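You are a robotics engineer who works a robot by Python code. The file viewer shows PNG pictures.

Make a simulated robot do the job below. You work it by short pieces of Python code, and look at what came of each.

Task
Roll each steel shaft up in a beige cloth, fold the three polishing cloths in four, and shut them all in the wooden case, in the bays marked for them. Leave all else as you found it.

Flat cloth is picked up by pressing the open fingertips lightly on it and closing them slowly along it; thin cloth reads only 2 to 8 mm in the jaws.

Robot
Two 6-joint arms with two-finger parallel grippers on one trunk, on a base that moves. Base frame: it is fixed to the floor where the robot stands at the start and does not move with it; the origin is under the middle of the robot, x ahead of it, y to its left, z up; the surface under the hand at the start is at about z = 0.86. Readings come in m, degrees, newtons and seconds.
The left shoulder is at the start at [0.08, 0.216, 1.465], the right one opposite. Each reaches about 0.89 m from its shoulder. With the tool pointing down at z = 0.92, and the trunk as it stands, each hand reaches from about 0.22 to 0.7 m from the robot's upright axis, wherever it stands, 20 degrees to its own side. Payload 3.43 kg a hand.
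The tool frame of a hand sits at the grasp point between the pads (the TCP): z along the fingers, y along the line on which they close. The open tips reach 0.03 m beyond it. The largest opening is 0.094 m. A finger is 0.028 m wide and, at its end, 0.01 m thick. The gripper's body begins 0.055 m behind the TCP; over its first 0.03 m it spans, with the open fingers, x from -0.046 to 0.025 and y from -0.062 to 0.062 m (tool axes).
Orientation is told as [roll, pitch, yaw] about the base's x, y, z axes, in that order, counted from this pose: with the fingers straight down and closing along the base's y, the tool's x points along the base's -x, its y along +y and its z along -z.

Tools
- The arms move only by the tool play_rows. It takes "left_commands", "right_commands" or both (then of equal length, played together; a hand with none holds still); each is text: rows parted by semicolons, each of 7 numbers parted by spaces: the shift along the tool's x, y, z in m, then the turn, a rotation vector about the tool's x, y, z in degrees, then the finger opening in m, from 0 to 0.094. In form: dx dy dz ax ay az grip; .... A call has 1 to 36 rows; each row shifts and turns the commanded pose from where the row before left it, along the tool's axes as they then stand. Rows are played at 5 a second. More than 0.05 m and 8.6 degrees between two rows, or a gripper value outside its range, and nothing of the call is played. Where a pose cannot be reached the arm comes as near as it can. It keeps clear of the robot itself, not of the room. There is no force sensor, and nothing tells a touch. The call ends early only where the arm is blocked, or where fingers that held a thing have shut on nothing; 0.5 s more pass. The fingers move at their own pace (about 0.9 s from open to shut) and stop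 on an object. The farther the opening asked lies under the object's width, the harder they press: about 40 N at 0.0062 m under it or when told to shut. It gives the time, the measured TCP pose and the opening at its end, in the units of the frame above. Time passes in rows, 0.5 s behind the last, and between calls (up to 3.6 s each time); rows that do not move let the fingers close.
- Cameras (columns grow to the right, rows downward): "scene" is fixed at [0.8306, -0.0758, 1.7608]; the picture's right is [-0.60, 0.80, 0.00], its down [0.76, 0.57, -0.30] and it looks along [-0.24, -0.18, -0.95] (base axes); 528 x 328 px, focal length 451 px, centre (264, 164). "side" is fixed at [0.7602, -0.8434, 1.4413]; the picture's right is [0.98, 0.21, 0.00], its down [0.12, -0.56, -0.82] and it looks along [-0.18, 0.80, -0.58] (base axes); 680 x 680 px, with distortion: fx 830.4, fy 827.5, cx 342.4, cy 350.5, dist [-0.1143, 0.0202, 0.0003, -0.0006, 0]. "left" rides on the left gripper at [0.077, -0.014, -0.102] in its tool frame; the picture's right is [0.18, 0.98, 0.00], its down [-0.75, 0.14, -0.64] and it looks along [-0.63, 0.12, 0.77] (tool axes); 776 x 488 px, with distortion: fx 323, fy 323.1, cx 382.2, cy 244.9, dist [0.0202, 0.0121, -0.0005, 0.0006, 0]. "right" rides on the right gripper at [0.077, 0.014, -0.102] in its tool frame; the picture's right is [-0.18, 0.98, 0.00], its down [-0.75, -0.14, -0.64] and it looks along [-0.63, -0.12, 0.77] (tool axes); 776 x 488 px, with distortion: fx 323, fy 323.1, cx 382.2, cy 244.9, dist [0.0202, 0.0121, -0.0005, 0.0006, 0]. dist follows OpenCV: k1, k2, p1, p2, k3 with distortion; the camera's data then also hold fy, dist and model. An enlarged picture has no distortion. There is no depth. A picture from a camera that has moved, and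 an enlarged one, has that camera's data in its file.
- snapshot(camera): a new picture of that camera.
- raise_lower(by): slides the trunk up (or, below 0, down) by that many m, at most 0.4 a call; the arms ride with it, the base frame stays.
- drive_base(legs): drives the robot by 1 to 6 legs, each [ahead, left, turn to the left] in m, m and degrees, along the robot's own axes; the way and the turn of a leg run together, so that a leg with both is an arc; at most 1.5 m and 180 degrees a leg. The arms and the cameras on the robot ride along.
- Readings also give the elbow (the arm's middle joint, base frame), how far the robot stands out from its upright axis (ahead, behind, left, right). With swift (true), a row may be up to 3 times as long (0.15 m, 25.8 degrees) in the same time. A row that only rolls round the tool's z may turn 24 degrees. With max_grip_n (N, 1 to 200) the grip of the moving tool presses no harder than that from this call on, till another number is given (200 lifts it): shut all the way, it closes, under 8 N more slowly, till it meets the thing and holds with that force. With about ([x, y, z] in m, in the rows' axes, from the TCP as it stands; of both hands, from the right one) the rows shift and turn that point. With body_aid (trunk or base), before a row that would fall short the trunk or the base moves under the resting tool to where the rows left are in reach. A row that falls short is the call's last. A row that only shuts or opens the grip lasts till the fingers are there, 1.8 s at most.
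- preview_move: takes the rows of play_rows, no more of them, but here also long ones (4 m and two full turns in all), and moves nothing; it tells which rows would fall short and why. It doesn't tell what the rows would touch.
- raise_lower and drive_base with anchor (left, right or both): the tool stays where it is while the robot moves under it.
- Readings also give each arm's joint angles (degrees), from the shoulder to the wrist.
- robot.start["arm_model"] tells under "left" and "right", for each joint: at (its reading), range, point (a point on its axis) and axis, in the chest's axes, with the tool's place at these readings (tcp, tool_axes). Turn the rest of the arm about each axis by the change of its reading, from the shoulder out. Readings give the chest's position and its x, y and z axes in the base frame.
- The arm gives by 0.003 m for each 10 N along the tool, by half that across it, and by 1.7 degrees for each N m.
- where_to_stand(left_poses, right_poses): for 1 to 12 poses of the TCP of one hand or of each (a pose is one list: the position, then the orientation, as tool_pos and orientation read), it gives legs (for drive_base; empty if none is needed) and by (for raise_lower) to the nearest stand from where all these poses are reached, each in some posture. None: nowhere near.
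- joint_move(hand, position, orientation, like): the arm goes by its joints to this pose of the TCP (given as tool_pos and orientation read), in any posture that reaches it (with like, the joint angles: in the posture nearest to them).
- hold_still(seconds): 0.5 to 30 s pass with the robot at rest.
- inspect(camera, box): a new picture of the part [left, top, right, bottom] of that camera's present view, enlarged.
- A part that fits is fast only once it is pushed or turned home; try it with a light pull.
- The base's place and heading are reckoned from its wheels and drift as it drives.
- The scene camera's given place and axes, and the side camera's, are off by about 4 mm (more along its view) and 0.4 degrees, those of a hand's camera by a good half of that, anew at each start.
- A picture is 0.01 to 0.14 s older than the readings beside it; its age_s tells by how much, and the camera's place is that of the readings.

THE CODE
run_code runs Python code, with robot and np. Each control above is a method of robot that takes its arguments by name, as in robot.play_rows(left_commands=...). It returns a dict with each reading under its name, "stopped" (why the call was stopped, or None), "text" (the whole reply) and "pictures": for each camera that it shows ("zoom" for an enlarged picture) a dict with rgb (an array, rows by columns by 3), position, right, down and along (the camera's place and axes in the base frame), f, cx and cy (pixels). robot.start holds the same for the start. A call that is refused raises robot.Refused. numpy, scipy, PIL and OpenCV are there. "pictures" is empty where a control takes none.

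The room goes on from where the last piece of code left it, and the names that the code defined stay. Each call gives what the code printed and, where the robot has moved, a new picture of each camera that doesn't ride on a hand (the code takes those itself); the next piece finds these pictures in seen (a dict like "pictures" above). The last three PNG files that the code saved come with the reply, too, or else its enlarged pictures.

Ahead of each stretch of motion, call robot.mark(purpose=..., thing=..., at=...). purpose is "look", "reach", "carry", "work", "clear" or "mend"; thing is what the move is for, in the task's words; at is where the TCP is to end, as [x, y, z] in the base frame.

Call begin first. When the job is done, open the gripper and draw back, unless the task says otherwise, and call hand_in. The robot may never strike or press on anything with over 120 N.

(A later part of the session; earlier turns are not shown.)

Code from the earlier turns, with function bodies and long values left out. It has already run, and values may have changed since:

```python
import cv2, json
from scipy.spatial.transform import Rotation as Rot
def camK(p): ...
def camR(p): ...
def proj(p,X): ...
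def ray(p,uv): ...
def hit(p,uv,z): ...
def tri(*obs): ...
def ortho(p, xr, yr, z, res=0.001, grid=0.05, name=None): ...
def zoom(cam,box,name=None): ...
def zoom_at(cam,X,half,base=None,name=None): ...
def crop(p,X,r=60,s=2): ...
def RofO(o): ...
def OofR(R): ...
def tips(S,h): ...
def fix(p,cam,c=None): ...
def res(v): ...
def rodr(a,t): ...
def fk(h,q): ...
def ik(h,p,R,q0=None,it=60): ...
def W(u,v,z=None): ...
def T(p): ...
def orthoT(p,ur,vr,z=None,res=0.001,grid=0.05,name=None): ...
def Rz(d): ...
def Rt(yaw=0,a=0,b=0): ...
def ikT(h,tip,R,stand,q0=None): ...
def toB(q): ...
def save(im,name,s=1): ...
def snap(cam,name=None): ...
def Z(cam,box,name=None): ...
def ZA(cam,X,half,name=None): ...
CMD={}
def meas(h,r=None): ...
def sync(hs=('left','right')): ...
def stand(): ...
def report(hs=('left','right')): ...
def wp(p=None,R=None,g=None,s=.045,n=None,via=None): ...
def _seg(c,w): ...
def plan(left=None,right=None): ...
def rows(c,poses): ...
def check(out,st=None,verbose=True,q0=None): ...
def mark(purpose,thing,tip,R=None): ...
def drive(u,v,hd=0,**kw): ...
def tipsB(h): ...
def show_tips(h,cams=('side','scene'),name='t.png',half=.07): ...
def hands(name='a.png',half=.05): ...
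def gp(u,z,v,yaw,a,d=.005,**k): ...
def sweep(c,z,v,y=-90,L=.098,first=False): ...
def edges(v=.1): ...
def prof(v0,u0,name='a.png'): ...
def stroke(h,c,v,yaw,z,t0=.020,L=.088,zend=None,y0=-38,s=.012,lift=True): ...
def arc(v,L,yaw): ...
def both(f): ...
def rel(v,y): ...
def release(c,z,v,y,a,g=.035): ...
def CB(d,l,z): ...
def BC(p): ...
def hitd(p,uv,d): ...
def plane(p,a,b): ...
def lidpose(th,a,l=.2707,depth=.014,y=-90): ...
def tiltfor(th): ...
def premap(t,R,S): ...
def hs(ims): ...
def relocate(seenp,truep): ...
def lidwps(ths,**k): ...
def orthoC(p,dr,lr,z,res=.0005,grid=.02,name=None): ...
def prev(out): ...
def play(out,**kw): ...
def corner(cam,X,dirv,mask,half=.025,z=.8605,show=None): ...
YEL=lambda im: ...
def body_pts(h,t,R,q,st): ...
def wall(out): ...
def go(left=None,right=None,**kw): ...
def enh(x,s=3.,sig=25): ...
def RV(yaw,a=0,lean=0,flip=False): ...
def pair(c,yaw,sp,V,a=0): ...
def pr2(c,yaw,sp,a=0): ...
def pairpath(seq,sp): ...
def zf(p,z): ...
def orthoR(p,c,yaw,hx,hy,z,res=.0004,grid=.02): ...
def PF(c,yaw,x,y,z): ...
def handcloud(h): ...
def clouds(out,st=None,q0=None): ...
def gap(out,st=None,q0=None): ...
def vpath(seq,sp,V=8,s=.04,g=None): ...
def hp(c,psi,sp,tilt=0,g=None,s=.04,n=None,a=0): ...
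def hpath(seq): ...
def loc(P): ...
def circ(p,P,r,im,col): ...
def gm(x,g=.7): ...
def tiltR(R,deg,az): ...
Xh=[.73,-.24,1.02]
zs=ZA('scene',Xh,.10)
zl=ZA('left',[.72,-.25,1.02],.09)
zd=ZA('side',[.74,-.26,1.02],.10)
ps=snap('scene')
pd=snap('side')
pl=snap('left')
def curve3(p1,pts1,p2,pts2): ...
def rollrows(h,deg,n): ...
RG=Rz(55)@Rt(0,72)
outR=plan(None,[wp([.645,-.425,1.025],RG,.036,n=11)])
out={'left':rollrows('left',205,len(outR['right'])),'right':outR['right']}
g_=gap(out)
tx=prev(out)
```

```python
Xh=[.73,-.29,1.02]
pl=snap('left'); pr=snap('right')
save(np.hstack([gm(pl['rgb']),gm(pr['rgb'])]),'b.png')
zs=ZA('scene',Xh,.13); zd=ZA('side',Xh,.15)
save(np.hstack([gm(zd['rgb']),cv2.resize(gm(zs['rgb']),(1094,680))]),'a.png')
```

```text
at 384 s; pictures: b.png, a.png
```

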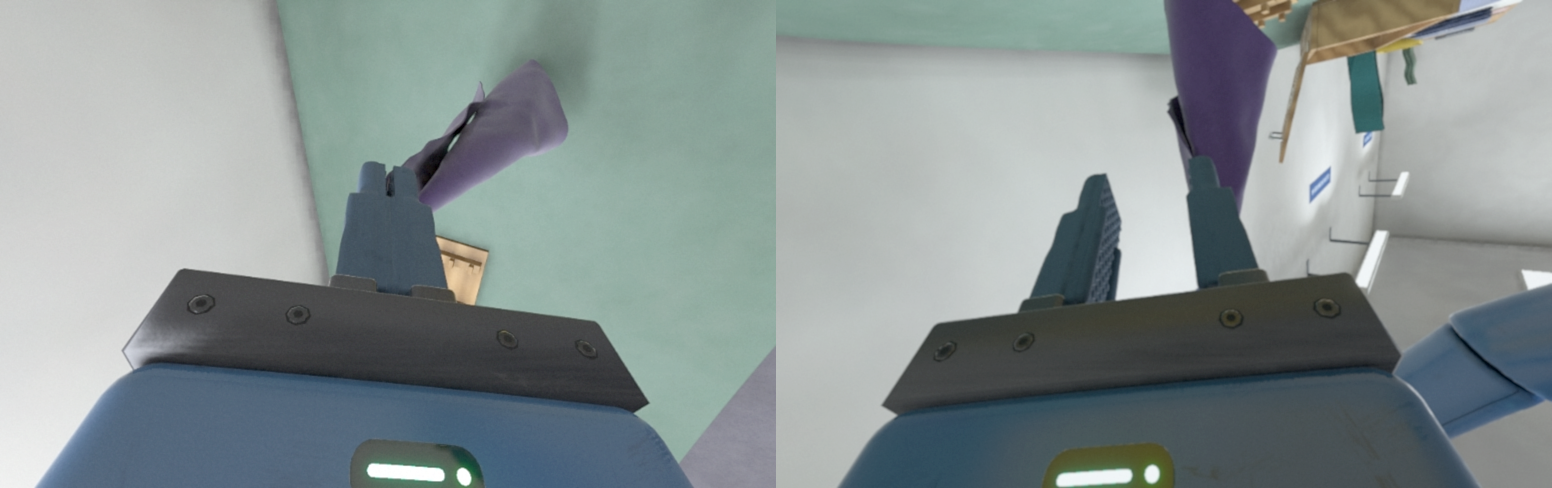

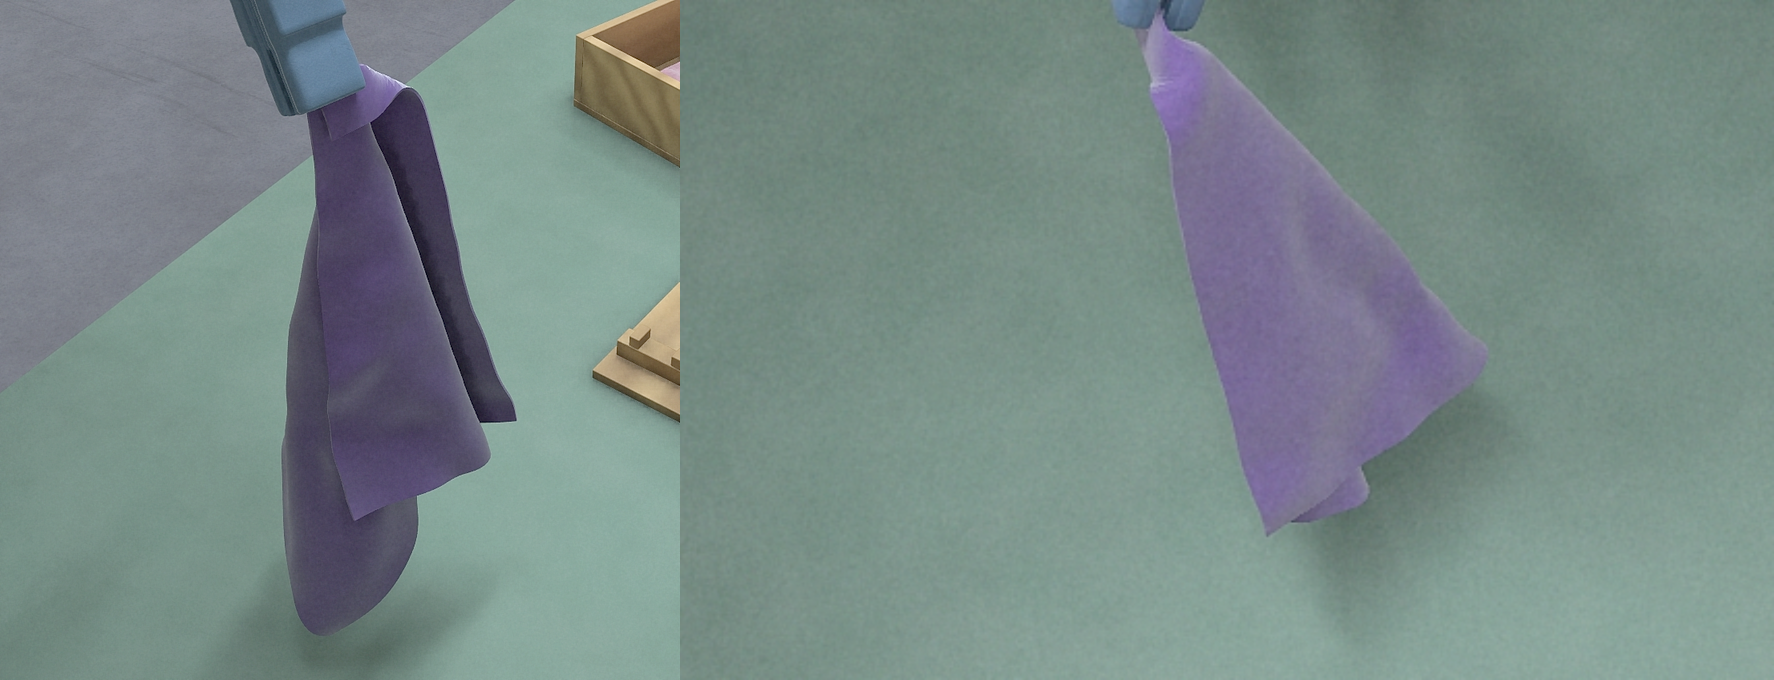

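```python
Xh=[.72,-.28,1.0]
zr=ZA('right',Xh,.06); zl=ZA('left',Xh,.06); zd=ZA('side',Xh,.08)
save(gm(zr['rgb'],.55),'a.png'); save(gm(zl['rgb']),'b.png'); save(gm(zd['rgb']),'c.png')
```

```text
at 384 s; pictures: a.png, b.png, c.png
```

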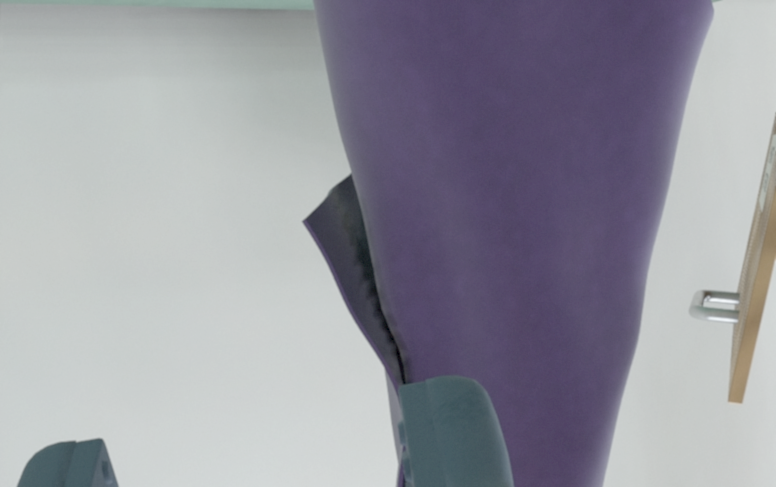

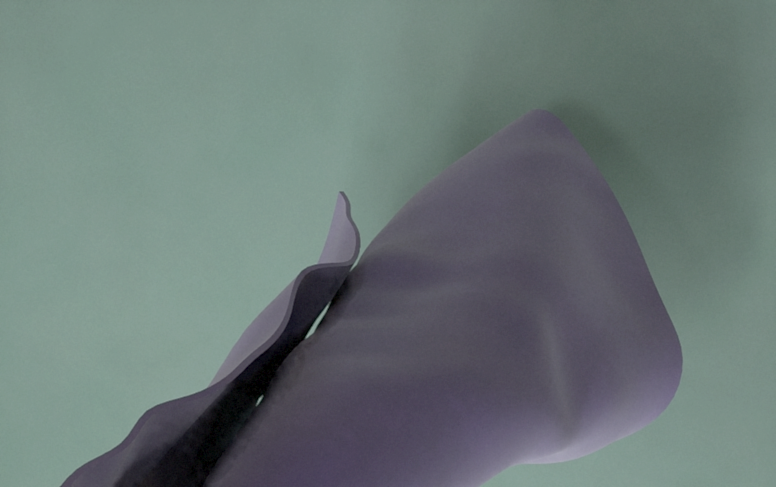

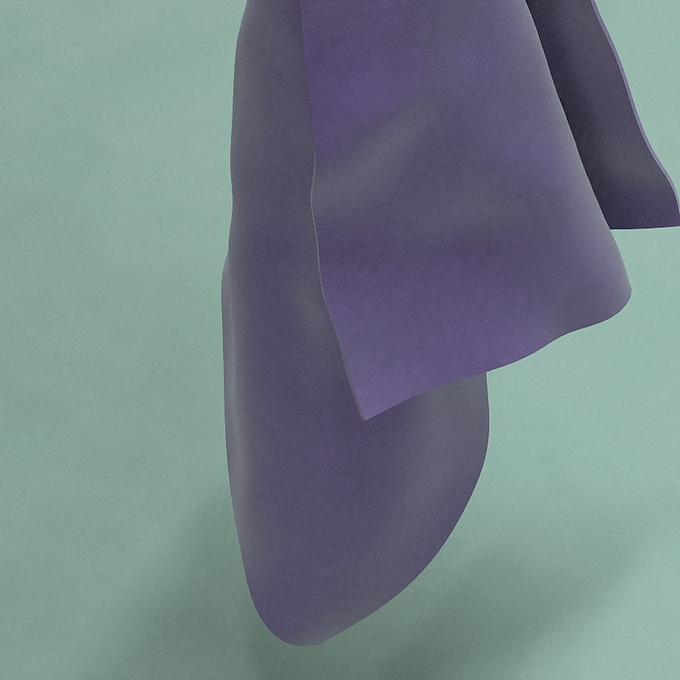

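```python
print(tri((zr,(303,221)),(zl,(342,192)),(zd,(363,421))))
print(tri((zr,(303,221)),(zl,(342,192))))
# held edge upward
print(curve3(zr,[(303,221),(325,258),(345,300),(368,340),(387,372)],zd,[(363,421),(340,345),(320,275),(311,205),(314,150),(304,50),(300,0)]).round(3))
print(curve3(zl,[(342,192),(351,218),(360,245),(352,263),(310,268),(296,295),(275,340),(215,385)],zd,[(363,421),(340,345),(320,275),(311,205),(314,150),(304,50),(300,0)]).round(3))
# lower edge
print(curve3(zr,[(303,221),(328,192),(351,174)],zd,[(363,421),(420,393),(490,371),(560,338),(632,295)]).round(3))
print(tri((zl,(542,110)),(zd,(300,645))))
# where the tube's outline lies at the height of the grasp
for z in(.99,1.01,1.03): print(z,[hit(zr,uv,z).round(3).tolist() for uv in[(351,174),(400,350)]], hit(zl,(400,215),z).round(3),hit(zl,(360,258),z).round(3))
print(zr['position'],zl['position'])
```

```text
(array([ 0.7348, -0.2922,  0.9912]), [3.3, 8.0, 6.5])
(array([ 0.7357, -0.291 ,  0.9912]), [3.5, 3.4])
[[ 0.734 -0.294  0.991  0.9  ]
 [ 0.731 -0.292  1.001  0.2  ]
 [ 0.728 -0.291  1.011  0.2  ]
 [ 0.724 -0.289  1.021  0.4  ]
 [ 0.721 -0.288  1.03   0.2  ]]
[[ 0.729 -0.293  1.015  0.   ]
 [ 0.723 -0.29   1.032  0.   ]
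 [ 0.718 -0.285  1.04   0.   ]
 [ 0.717 -0.283  1.05   0.   ]
 [ 0.721 -0.285  1.068  0.2  ]
 [ 0.72  -0.283  1.084  0.1  ]
 [ 0.717 -0.279  1.105  0.2  ]
 [ 0.723 -0.277  1.111 62.5  ]]
[[ 0.734 -0.294  0.991  0.9  ]
 [ 0.737 -0.279  0.986  0.   ]
 [ 0.756 -0.241  0.981  0.   ]]
(array([ 0.7047, -0.2986,  0.8843]), [7.3, 6.8])
0.99 [[0.598, -0.463, 0.99], [0.53, -0.558, 0.99]] [ 0.721 -0.285  0.99 ] [ 0.729 -0.275  0.99 ]
1.01 [[0.231, -0.978, 1.01], [0.638, -0.401, 1.01]] [ 0.717 -0.287  1.01 ] [ 0.725 -0.278  1.01 ]
1.03 [[-0.136, -1.493, 1.03], [0.746, -0.245, 1.03]] [ 0.713 -0.29   1.03 ] [ 0.72  -0.281  1.03 ]
[ 0.5457 -0.5362  0.9928] [ 0.6532 -0.3258  1.3275]
at 384 s; pictures: none, as the robot has not moved
```

```python
def Rapp(h,p,rho):
    h,p,rho=np.radians([h,p,rho]); z=np.array([np.cos(h)*np.cos(p),np.sin(h)*np.cos(p),-np.sin(p)]); lf=np.array([-np.sin(h),np.cos(h),0]); up=np.cross(z,lf)
    x=-(up*np.cos(rho)+lf*np.sin(rho)); return np.c_[x,np.cross(z,x),z]
RA=Rapp(70,14,18); print(RA.round(2),RG.round(2))
A3=np.array([.7345,-.293,.991]); leftv=RA[:,1]*np.sign(RA[:,1]@np.array([-1,0,0.])); 
G=A3-RA[:,0]*.010-leftv*.007
Rr=[wp(G-RA[:,2]*.07,RA,.026,s=.03),wp(G-RA[:,2]*.014,s=.025)]
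out=plan(None,Rr+[wp(G+RA[:,2]*.022)]); g_=gap(out); print(g_,wall(out)); assert check(out)
mark('reach','purple polishing cloth',G+RA[:,2]*.022,RA)
go(None,Rr)
Xh=A3+[0,0,.005]
zr=ZA('right',Xh,.035); zl=ZA('left',Xh,.04); zd=ZA('side',Xh,.05)
save(np.hstack([gm(zr['rgb'],.55),gm(zl['rgb'])]),'a.png'); save(gm(zd['rgb']),'c.png')
```

```text
[[ 0.21 -0.92  0.33]
 [-0.32  0.26  0.91]
 [-0.92 -0.3  -0.24]] [[-0.18 -0.82  0.55]
 [-0.25  0.57  0.78]
 [-0.95  0.   -0.31]]
[0.205 0.193 0.183 0.175 0.167 0.158 0.151 0.143] (np.float64(-0.6578906140611135), np.float64(0.7852461855349416))
right 8 rows; short: [] max joint step 7 elbow min 59.0 wrist -72.0 -60.0
right tip [ 0.7334 -0.3036  1.0061] err mm [-0.8  0.7  0.4] deg 0.1 open 0.0255 q [  -5   13    0   67   79  -64 -113]
at 386 s; pictures: scene, side, a.png, c.png
```

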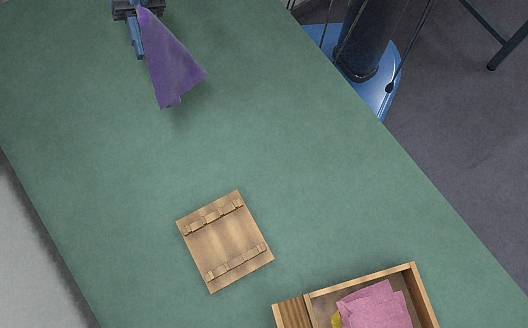

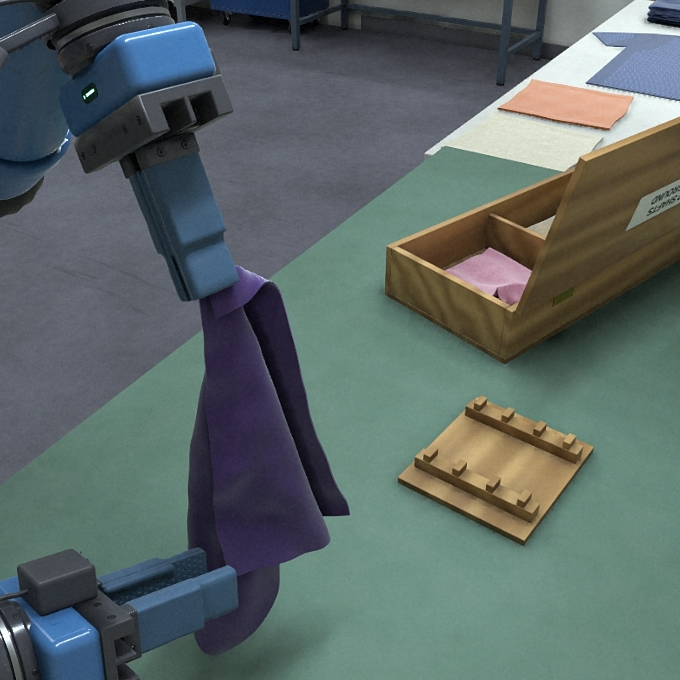

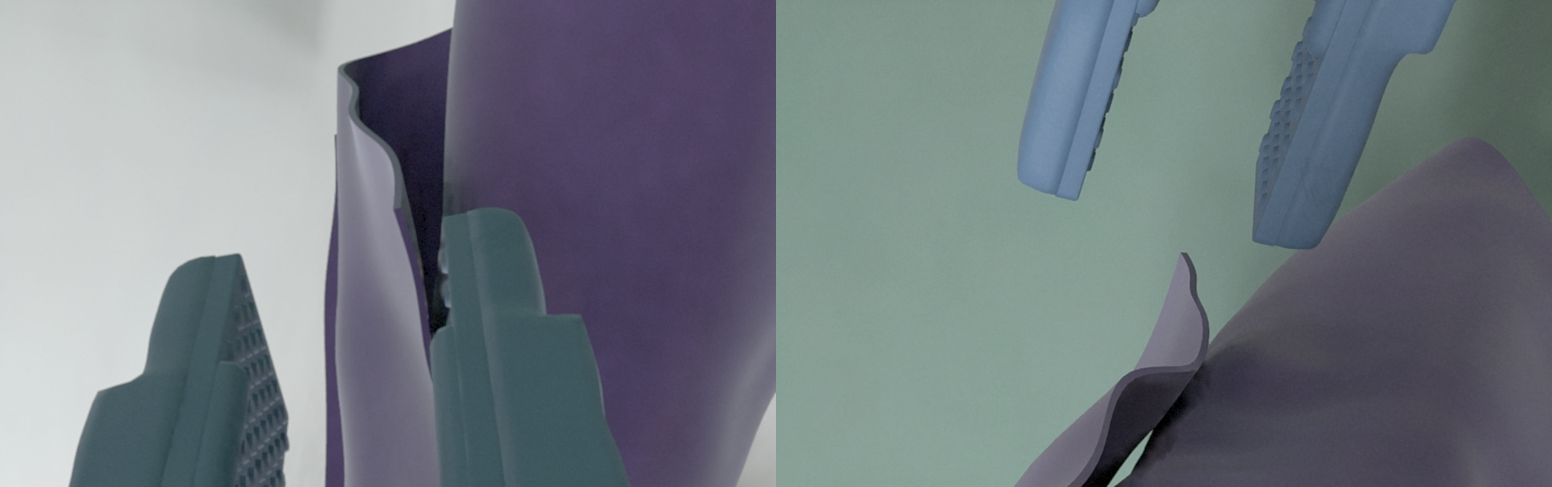

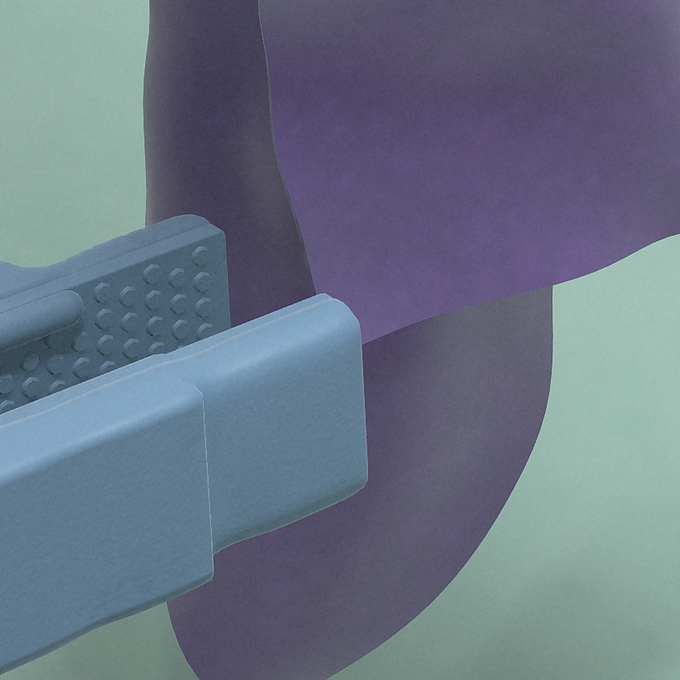

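```python
P_,e_=tri((zr,(397,209)),(zl,(1182-776,253))); t_,R_=meas('right')[:2]; print(P_,e_,'in hand frame',(R_.T@(P_-t_)).round(4))
Gin=G+RA[:,2]*.023-leftv*.0015
go(None,[wp(Gin,s=.02)])
zr=ZA('right',Xh,.035); zl=ZA('left',Xh,.04); zd=ZA('side',Xh,.05)
save(np.hstack([gm(zr['rgb'],.55),gm(zl['rgb'])]),'a.png'); save(gm(zd['rgb']),'c.png')
```

```text
[ 0.734  -0.2912  0.9913] [3.3, 2.9] in hand frame [0.0097 0.007  0.0151]
right tip [ 0.7477 -0.2701  0.9975] err mm [-0.1  0.9  0.3] deg 0.1 open 0.0255 q [  -9   17    0   59   82  -60 -116]
at 388 s; pictures: scene, side, a.png, c.png
```

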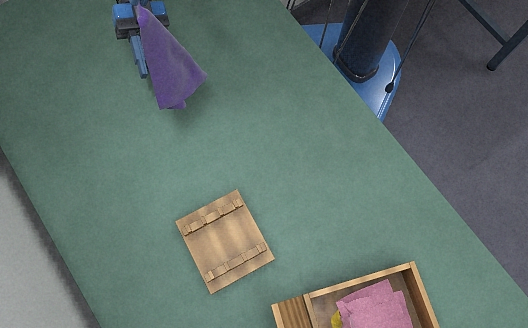

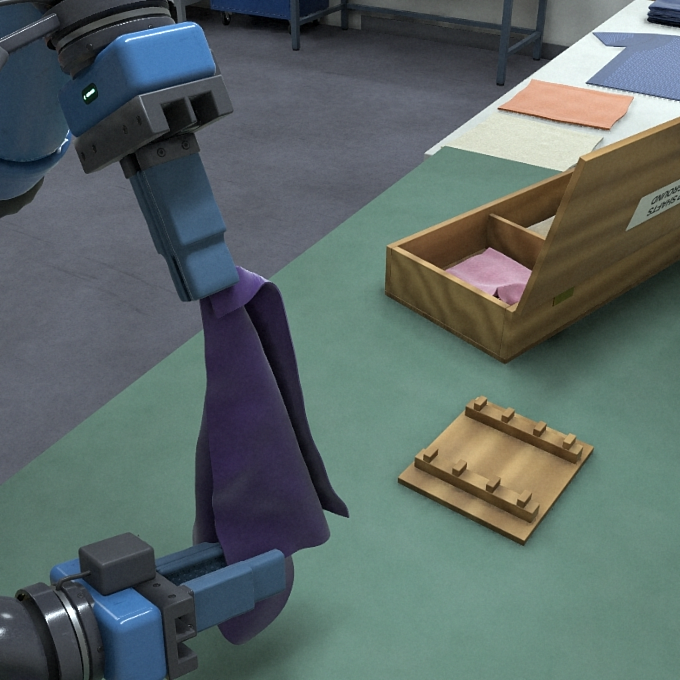

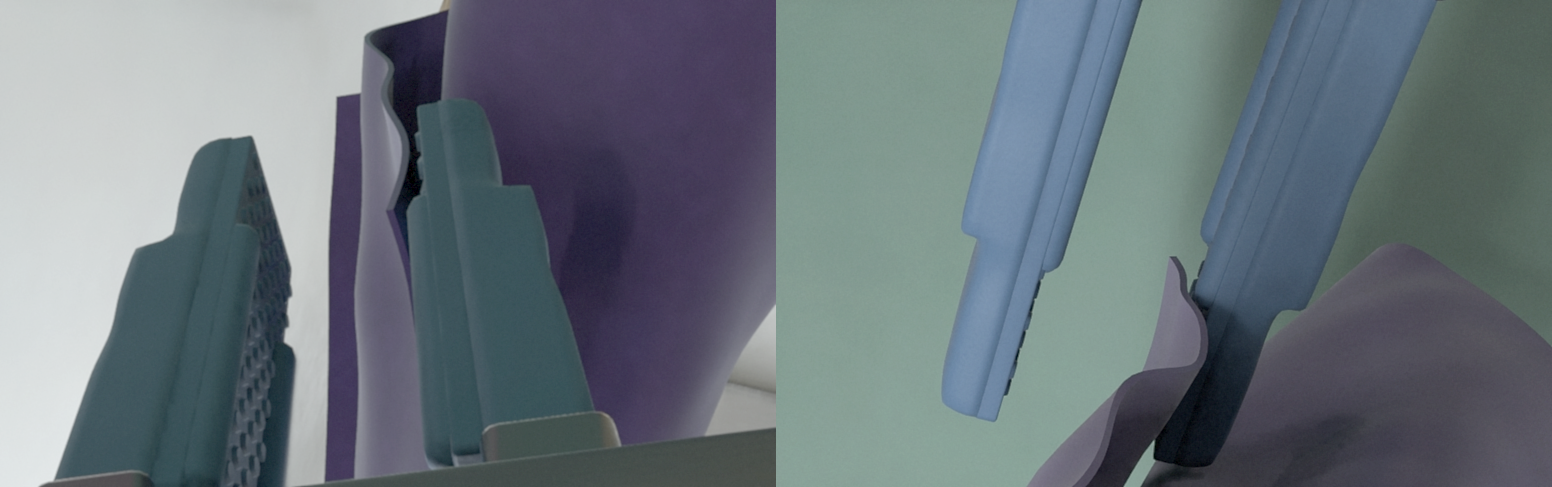

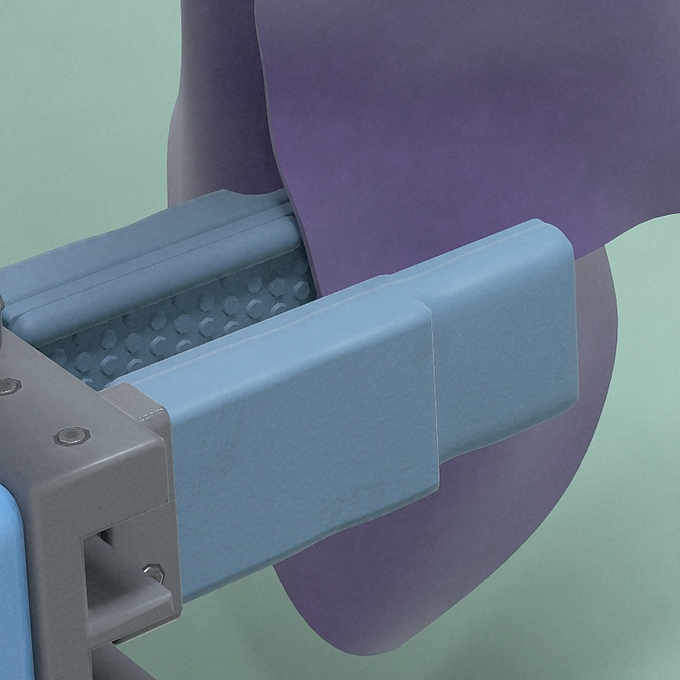

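```python
go(None,[wp(Gin+leftv*.007,g=0.,n=4),wp(n=2)])
psi=-20; f=Rz(psi)@np.array([1.,0,0]); e=Rz(psi)@np.array([0,1.,0]); S=np.array([.595,-.30,0])
def hp2(c,sp,tl,tr,lean=22,s=.04):
    c=np.array(c,float)
    return wp(c+e*sp/2,tiltR(Rz(psi)@Rt(90,0,-lean),tl,psi),s=s),wp(c-e*sp/2,tiltR(Rz(psi)@Rt(90,0,4),tr,psi+10),s=s)
H=zf(S+.19*f,1.135)
a,b=hp2(H,.185,16,22)
b['via']=[np.array([.745,-.39,1.02])]
out=plan([a],[b]); g_=gap(out); print(g_); ok=check(out)
print(np.round([np.linalg.norm(x[0]-y[0]) for x,y in zip(out['left'],out['right'])],3))
sq=[(.17,1.105,14,18),(.115,1.075,10,14),(.05,1.04,6,10),(-.02,.975,0,4),(-.08,.915,0,0),(-.125,.87,0,0)]
Z_=[hp2(zf(S+x*f,z),.19,tl,tr) for x,z,tl,tr in sq]
o2=plan([a]+[q[0] for q in Z_],[b]+[q[1] for q in Z_]); print(check(o2),gap(o2).min())
```

```text
right tip [ 0.7408 -0.2689  0.9958] err mm [-0.6  0.3  0.7] deg 0.3 open 0.0041 q [  -9   16    0   60   82  -60 -117]
[0.13  0.121 0.114 0.112 0.115 0.121 0.113 0.105 0.102]
left 9 rows; short: [] max joint step 6 elbow min 81.0 wrist -113.0 -105.0
right 9 rows; short: [] max joint step 13 elbow min 72.0 wrist -107.0 -60.0
[0.197 0.185 0.175 0.167 0.162 0.161 0.165 0.173 0.185]
left 22 rows; short: [] max joint step 6 elbow min 81.0 wrist -113.0 -97.0
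right 22 rows; short: [] max joint step 13 elbow min 72.0 wrist -109.0 -60.0
True 0.097
at 390 s; pictures: scene, side
```

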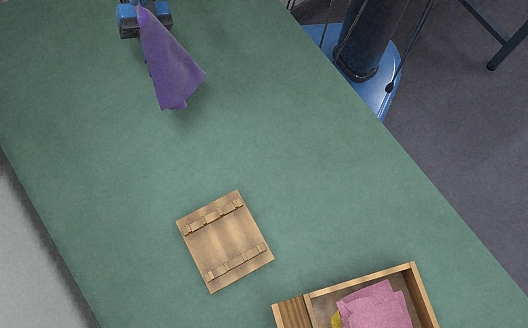

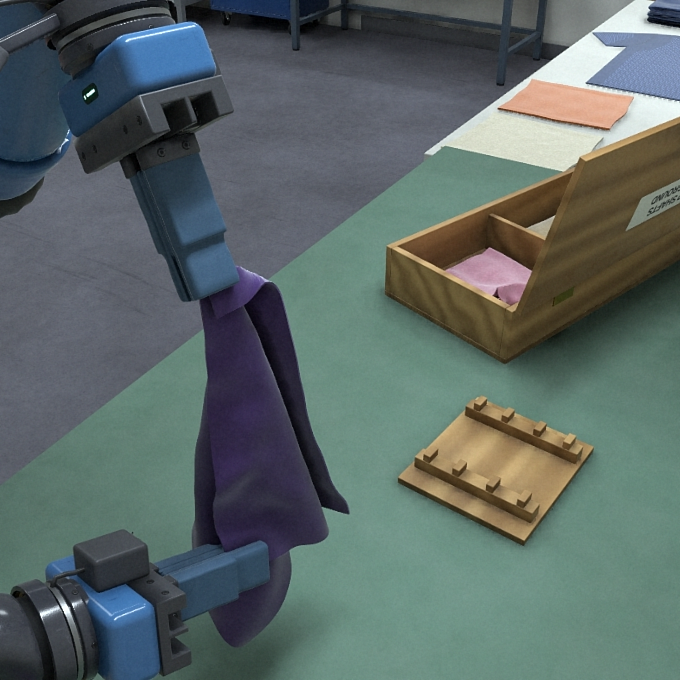

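```python
zr=ZA('right',Xh,.035); zl=ZA('left',Xh,.04); zd=ZA('side',Xh,.05)
save(np.hstack([gm(zr['rgb'],.55),gm(zl['rgb'])]),'a.png'); save(gm(zd['rgb']),'c.png')
r=robot.snapshot(camera='right'); print({k:v for k,v in r.items() if 'open' in k}, r['text'][:300])
```

```text
{} taken
at 398 s; pictures: a.png, c.png
```

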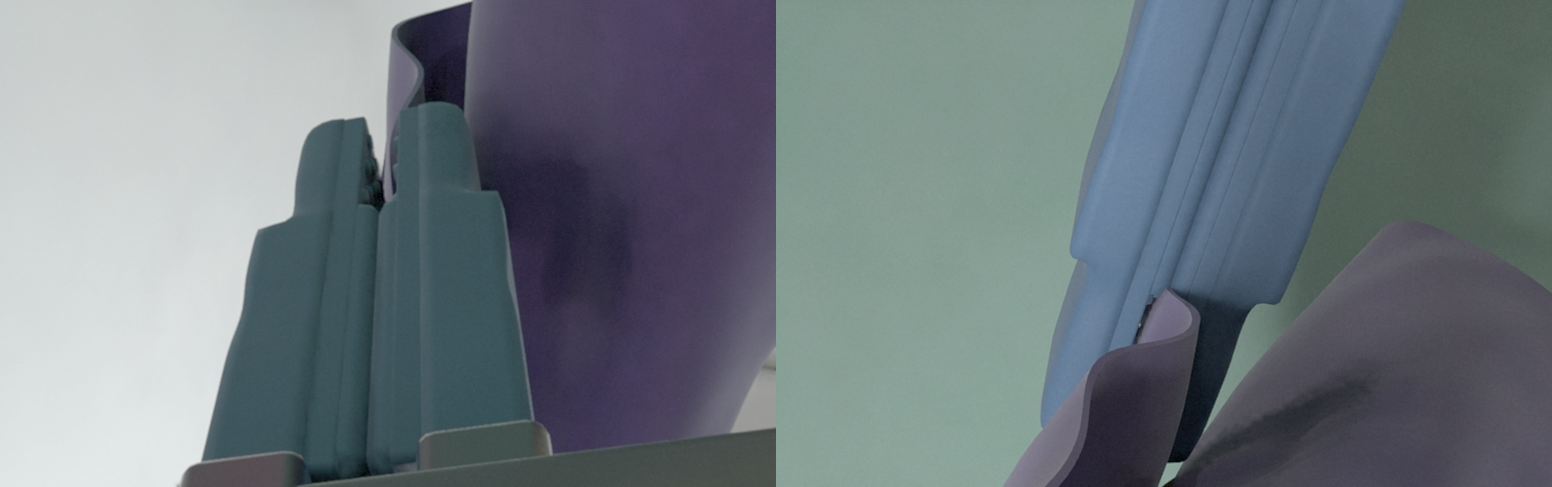

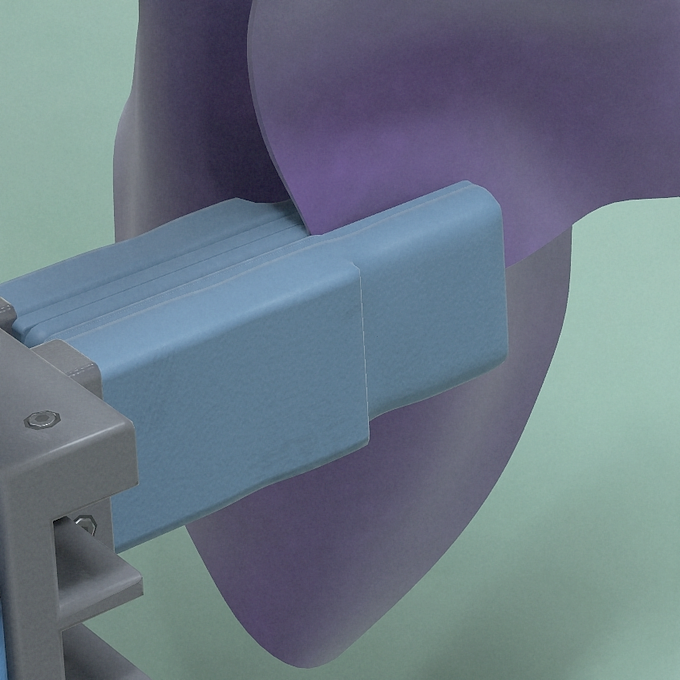

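```python
mark('work','purple polishing cloth',b['p'],b['R'])
go([a],[b])
```

```text
left tip [ 0.805  -0.2766  1.1347] err mm [-0.2  1.4 -0.3] deg 0.3 open 0.0021 q [  -6   35    0   82   26 -105   83]
right tip [ 0.742  -0.4517  1.1352] err mm [0.1 0.2 0.2] deg 0.5 open 0.002 q [ -14   20    0  110   -5 -108  -60]
at 401 s; pictures: scene, side
```

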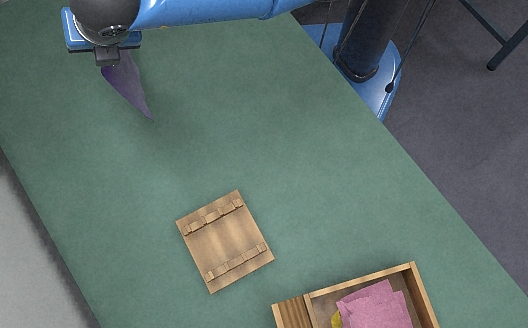

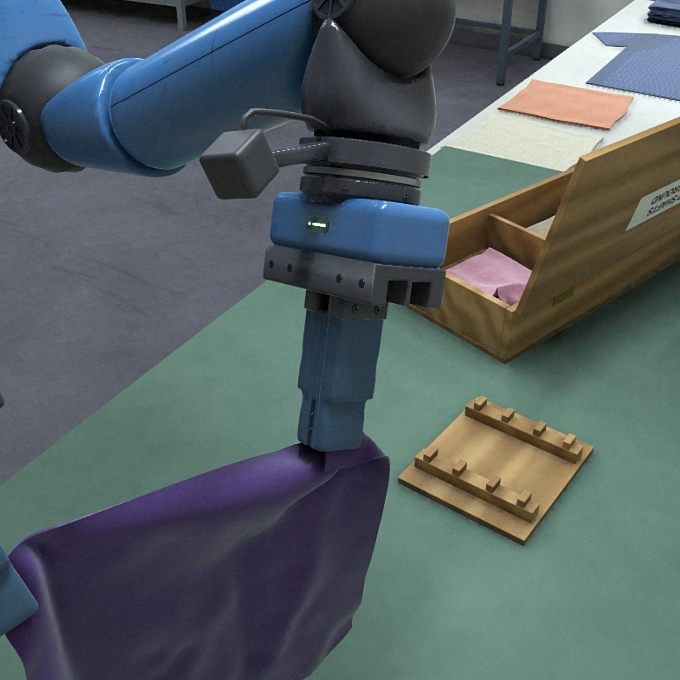

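```python
pl=snap('left'); pr=snap('right')
save(np.hstack([gm(pl['rgb']),gm(pr['rgb'])]),'b.png')
Xh=zf(H,1.0)
zs=ZA('scene',Xh,.16); zd=ZA('side',Xh,.18)
save(np.hstack([gm(zd['rgb']),cv2.resize(gm(zs['rgb']),(1094,680))]),'a.png')
```

```text
at 404 s; pictures: b.png, a.png
```

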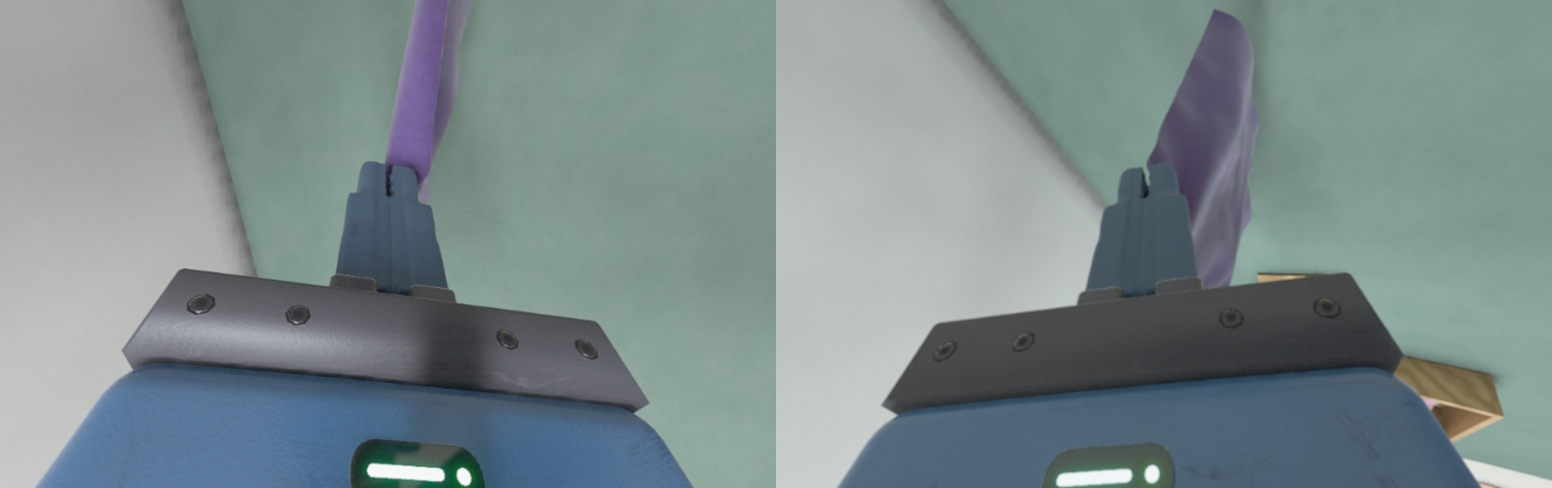

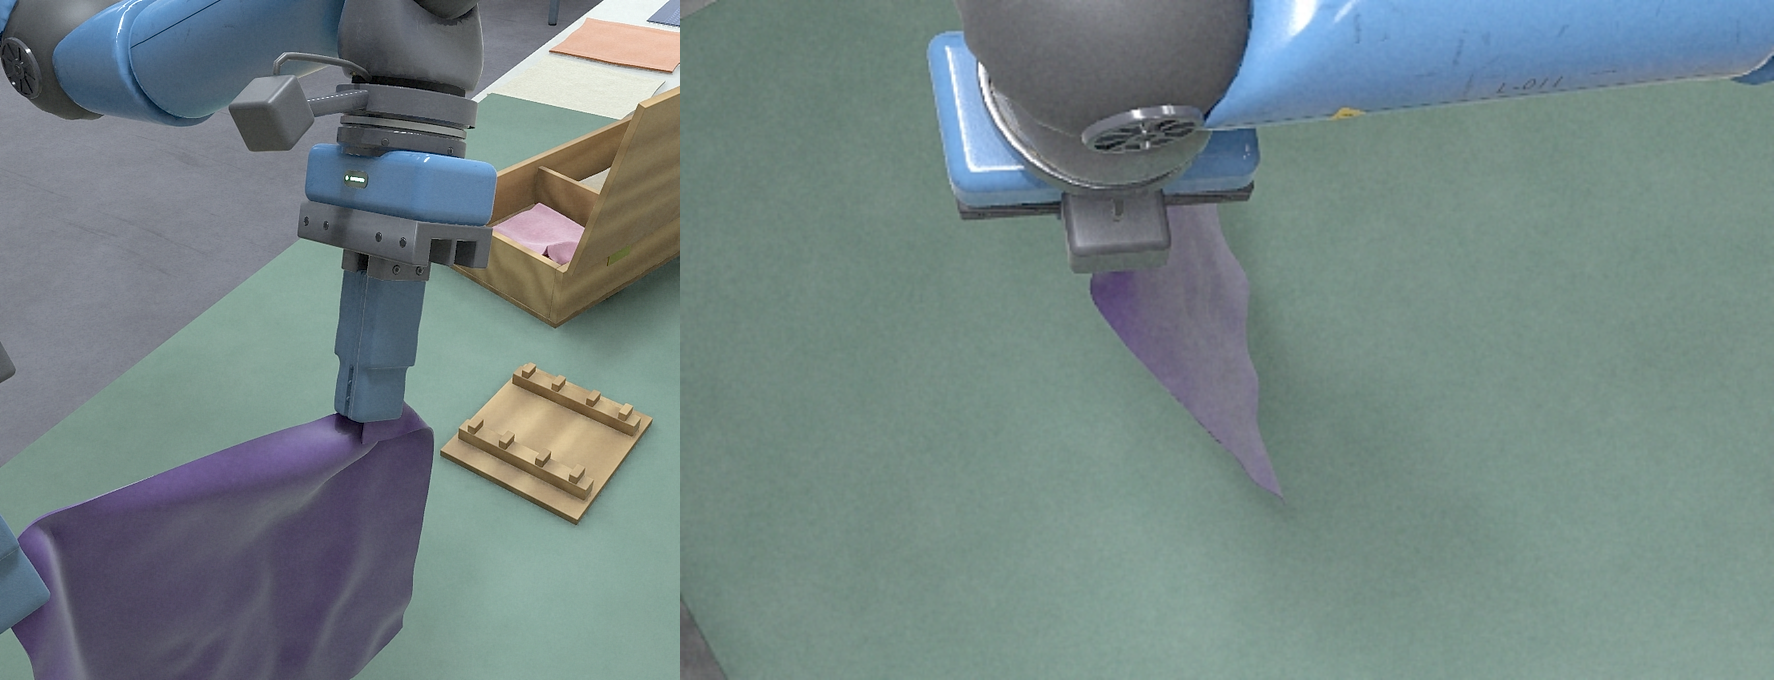

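```python
ps=snap('scene'); pd=snap('side')
print(tri((zs,((1283-680)/2.073,498/2.073)),(zd,(404,628))))
sq=[(.175,1.112,14,18),(.125,1.085,10,14),(.06,1.055,6,10),(-.01,.995,0,4),(-.075,.925,0,0),(-.122,.873,0,0)]
Z_=[hp2(zf(S+x*f,z),.188,tl,tr) for x,z,tl,tr in sq]
L=[q[0] for q in Z_]; Rr=[q[1] for q in Z_]
out=plan(L,Rr); assert check(out) and gap(out).min()>.02
mark('work','purple polishing cloth',L[-1]['p'],L[-1]['R'])
go(L,Rr)
pl=snap('left'); pr=snap('right')
save(np.hstack([gm(pl['rgb']),gm(pr['rgb'])]),'b.png')
X=zf(S,.87); zs=ZA('scene',X,.19); zd=ZA('side',X,.19)
save(np.hstack([gm(orthoR(p,S,psi,.18,.17,.861,res=.0005)) for p in(zs,zd)]),'a.png')
```

```text
(array([ 0.8055, -0.2399,  0.9092]), [1.9, 2.8])
left 13 rows; short: [] max joint step 4 elbow min 82.0 wrist -114.0 -97.0
right 13 rows; short: [] max joint step 5 elbow min 103.0 wrist -111.0 -87.0
left tip [ 0.5108 -0.1701  0.8734] err mm [-1.7 -0.2  0.4] deg 0.2 open 0.0021 q [  6  -8   0  96  20 -97  66]
right tip [ 0.4475 -0.3458  0.8731] err mm [-0.7  0.8  0.1] deg 0.3 open 0.002 q [-42 -12   0 103   2 -87 -28]
at 407 s; pictures: scene, side, b.png, a.png
```

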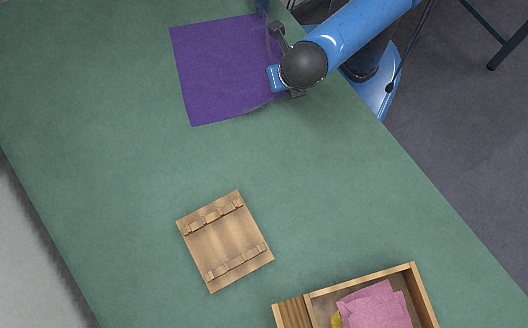

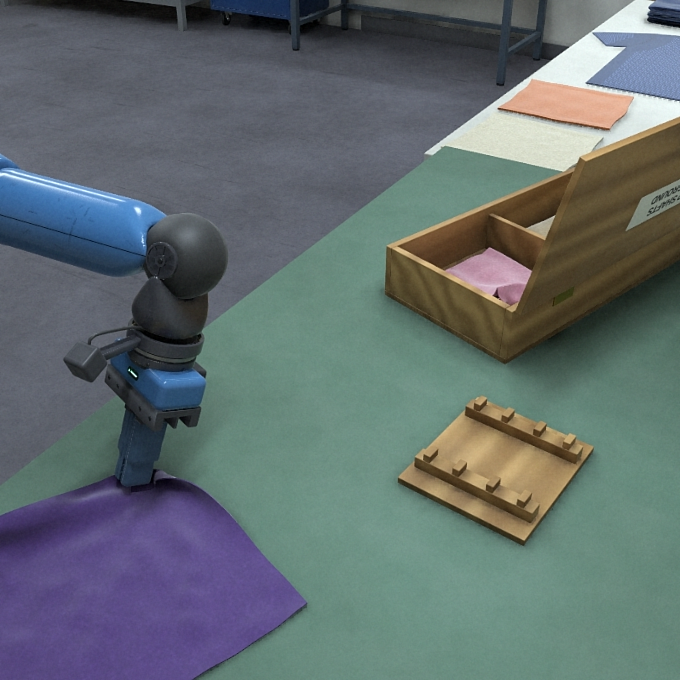

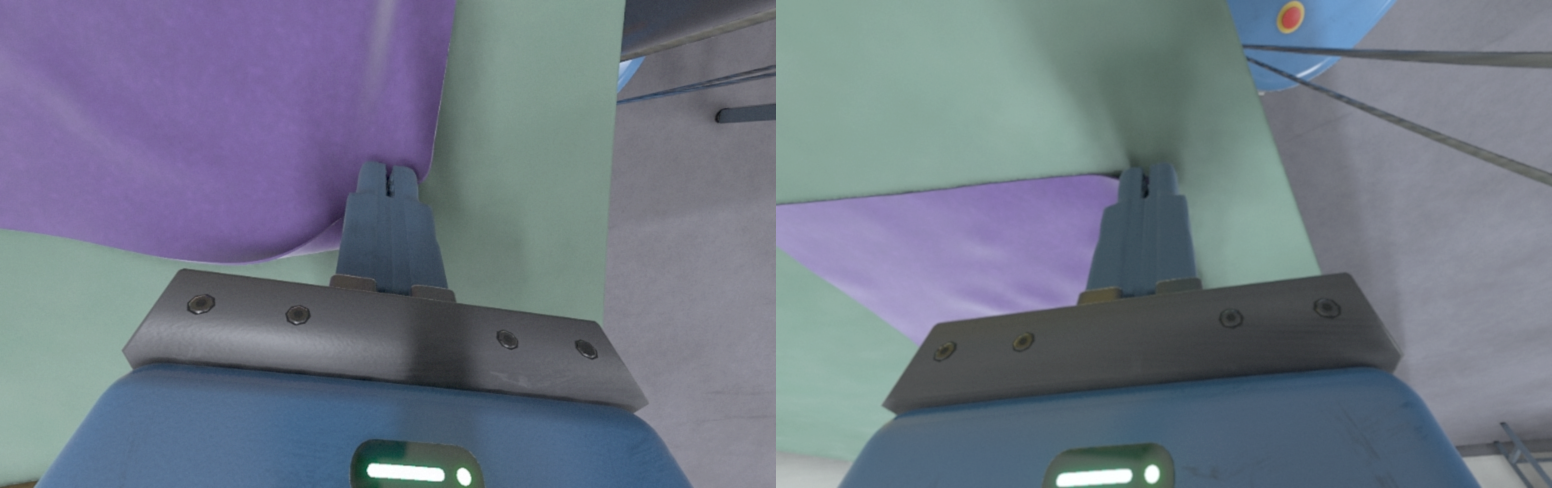

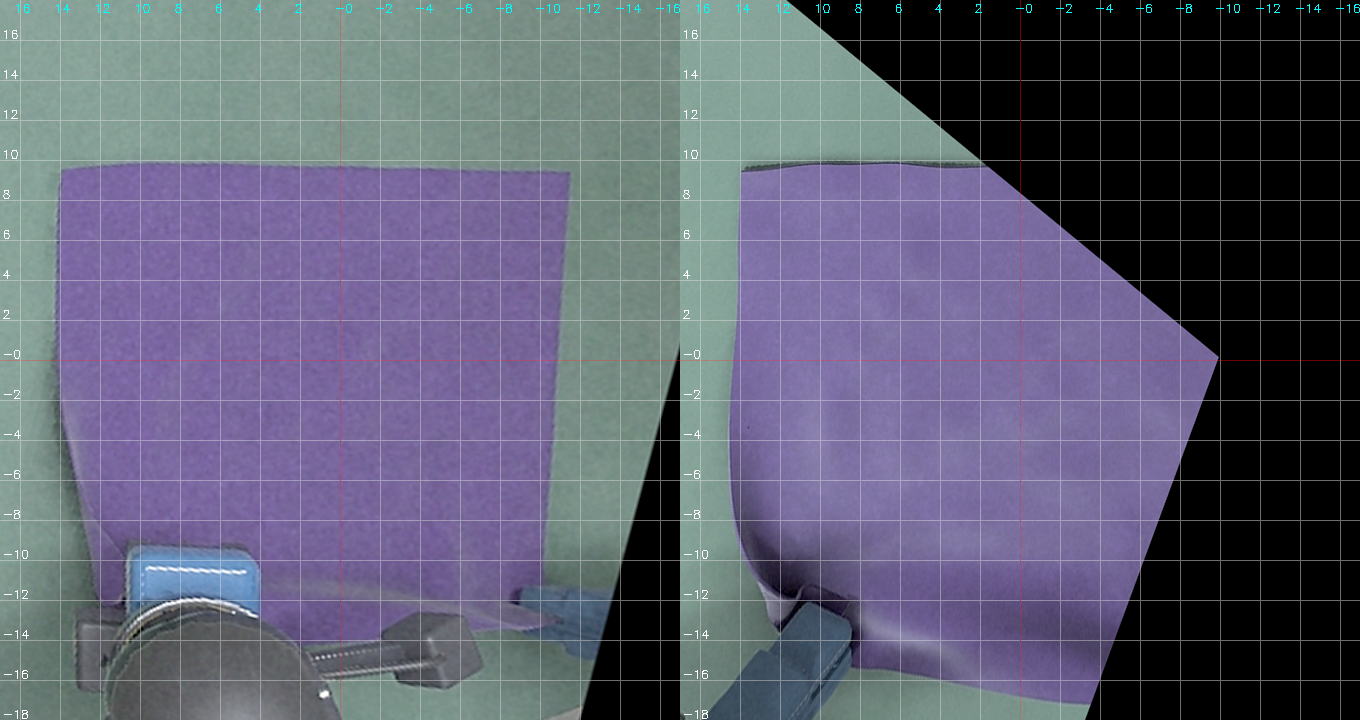

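```python
l0,r0=CMD['left'][0].copy(),CMD['right'][0].copy()
L=[wp(l0,g=.012,n=1),wp(zf(l0-.008*f+.008*e,.872),g=.046,n=3),wp(zf(l0-.022*f+.03*e,.876),n=2),wp(zf(l0-.015*f+.036*e,.905),Rz(psi)@Rt(90,0,-10),n=2)]
Rr=[wp(r0,g=.012,n=1),wp(zf(r0-.008*f,.871),g=.046,n=3),wp(zf(r0-.026*f,.872),n=2),wp(zf(r0-.02*f,.903),Rz(psi)@Rt(90),n=2)]
out=plan(L,Rr); assert check(out)
mark('clear','purple polishing cloth',L[-1]['p'])
go(L,Rr)
pl=snap('left'); pr=snap('right')
save(np.hstack([gm(pl['rgb']),gm(pr['rgb'])]),'b.png')
zs=ZA('scene',X,.19); zd=ZA('side',X,.19)
save(np.hstack([gm(orthoR(p,S,psi,.18,.17,.861,res=.0005)) for p in(zs,zd,pl)]),'a.png')
```

```text
left 8 rows; short: [] max joint step 5 elbow min 96.0 wrist -100.0 -97.0
right 8 rows; short: [] max joint step 5 elbow min 103.0 wrist -96.0 -86.0
left tip [ 0.5092 -0.1307  0.9052] err mm [-1.6  0.3  0.2] deg 0.2 open 0.0461 q [   5  -12    0  107    9 -100   67]
right tip [ 0.4278 -0.3388  0.904 ] err mm [-1.6  1.   1. ] deg 0.2 open 0.0459 q [-48 -12   0 108   0 -96 -23]
at 410 s; pictures: scene, side, b.png
```

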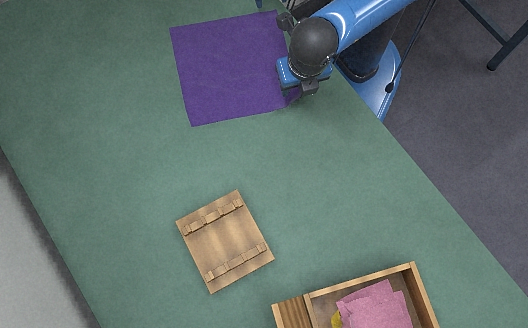

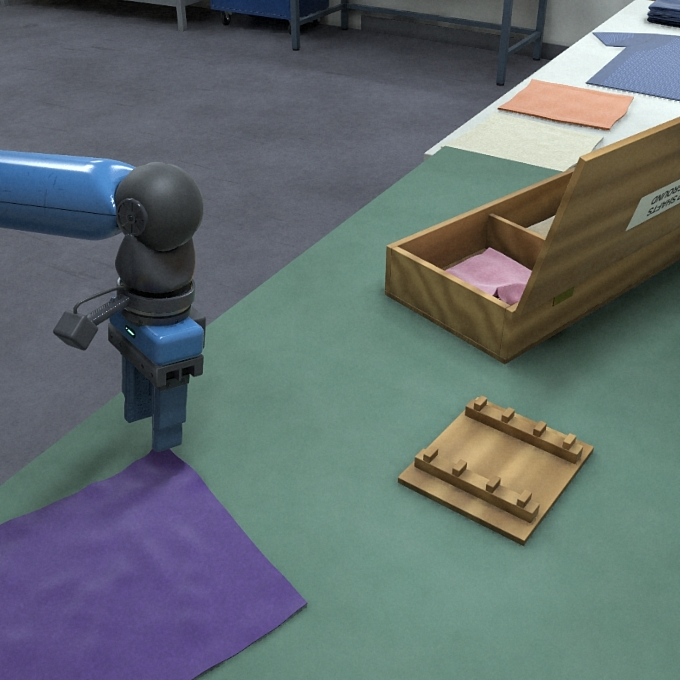

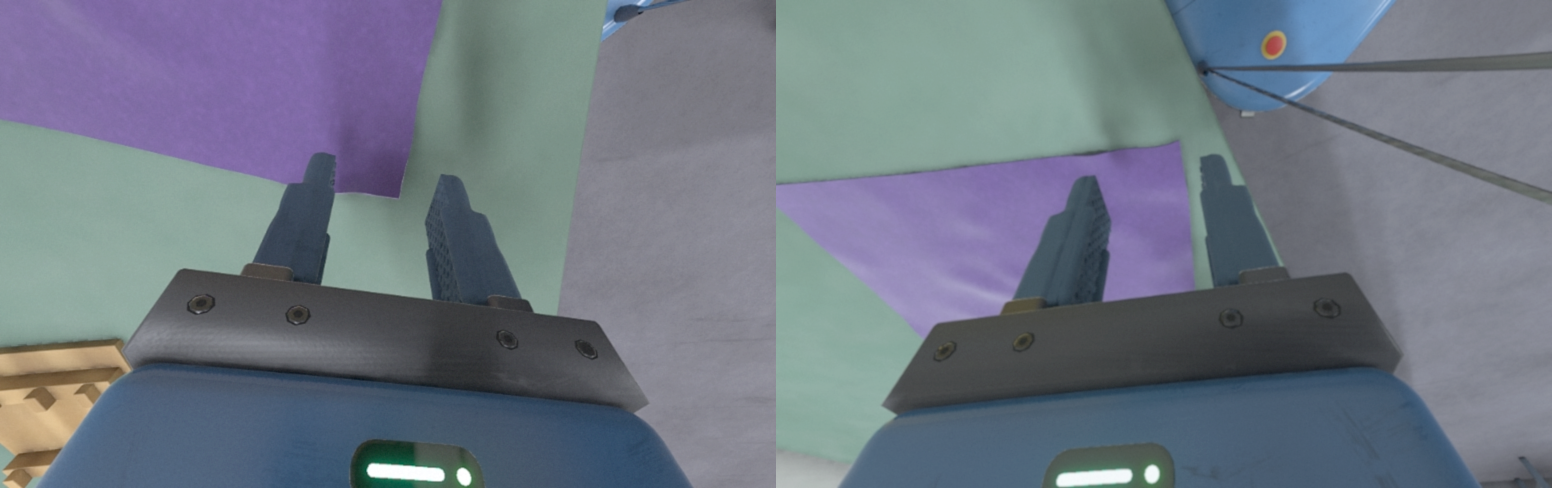

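```python
save(np.hstack([gm(orthoR(p,S,psi,.18,.17,.861,res=.0005)) for p in(zs,pl,pr)]),'d.png')
```

```text
at 410 s; pictures: none, as the robot has not moved
```

View d.png

```text
The path d.png is not an absolute path, it should start with `/`. Maybe you meant /d.png?
```

```python
import os
print([(n,os.path.getsize(n)) for n in('a.png','d.png')], os.getcwd())
save(np.hstack([gm(orthoR(p,S,psi,.18,.17,.861,res=.0006)) for p in(zs,pl,pr)]),'e.png')
```

```text
[('a.png', 891528), ('d.png', 945520)] /workdir/runs/start0
at 410 s; pictures: e.png
```

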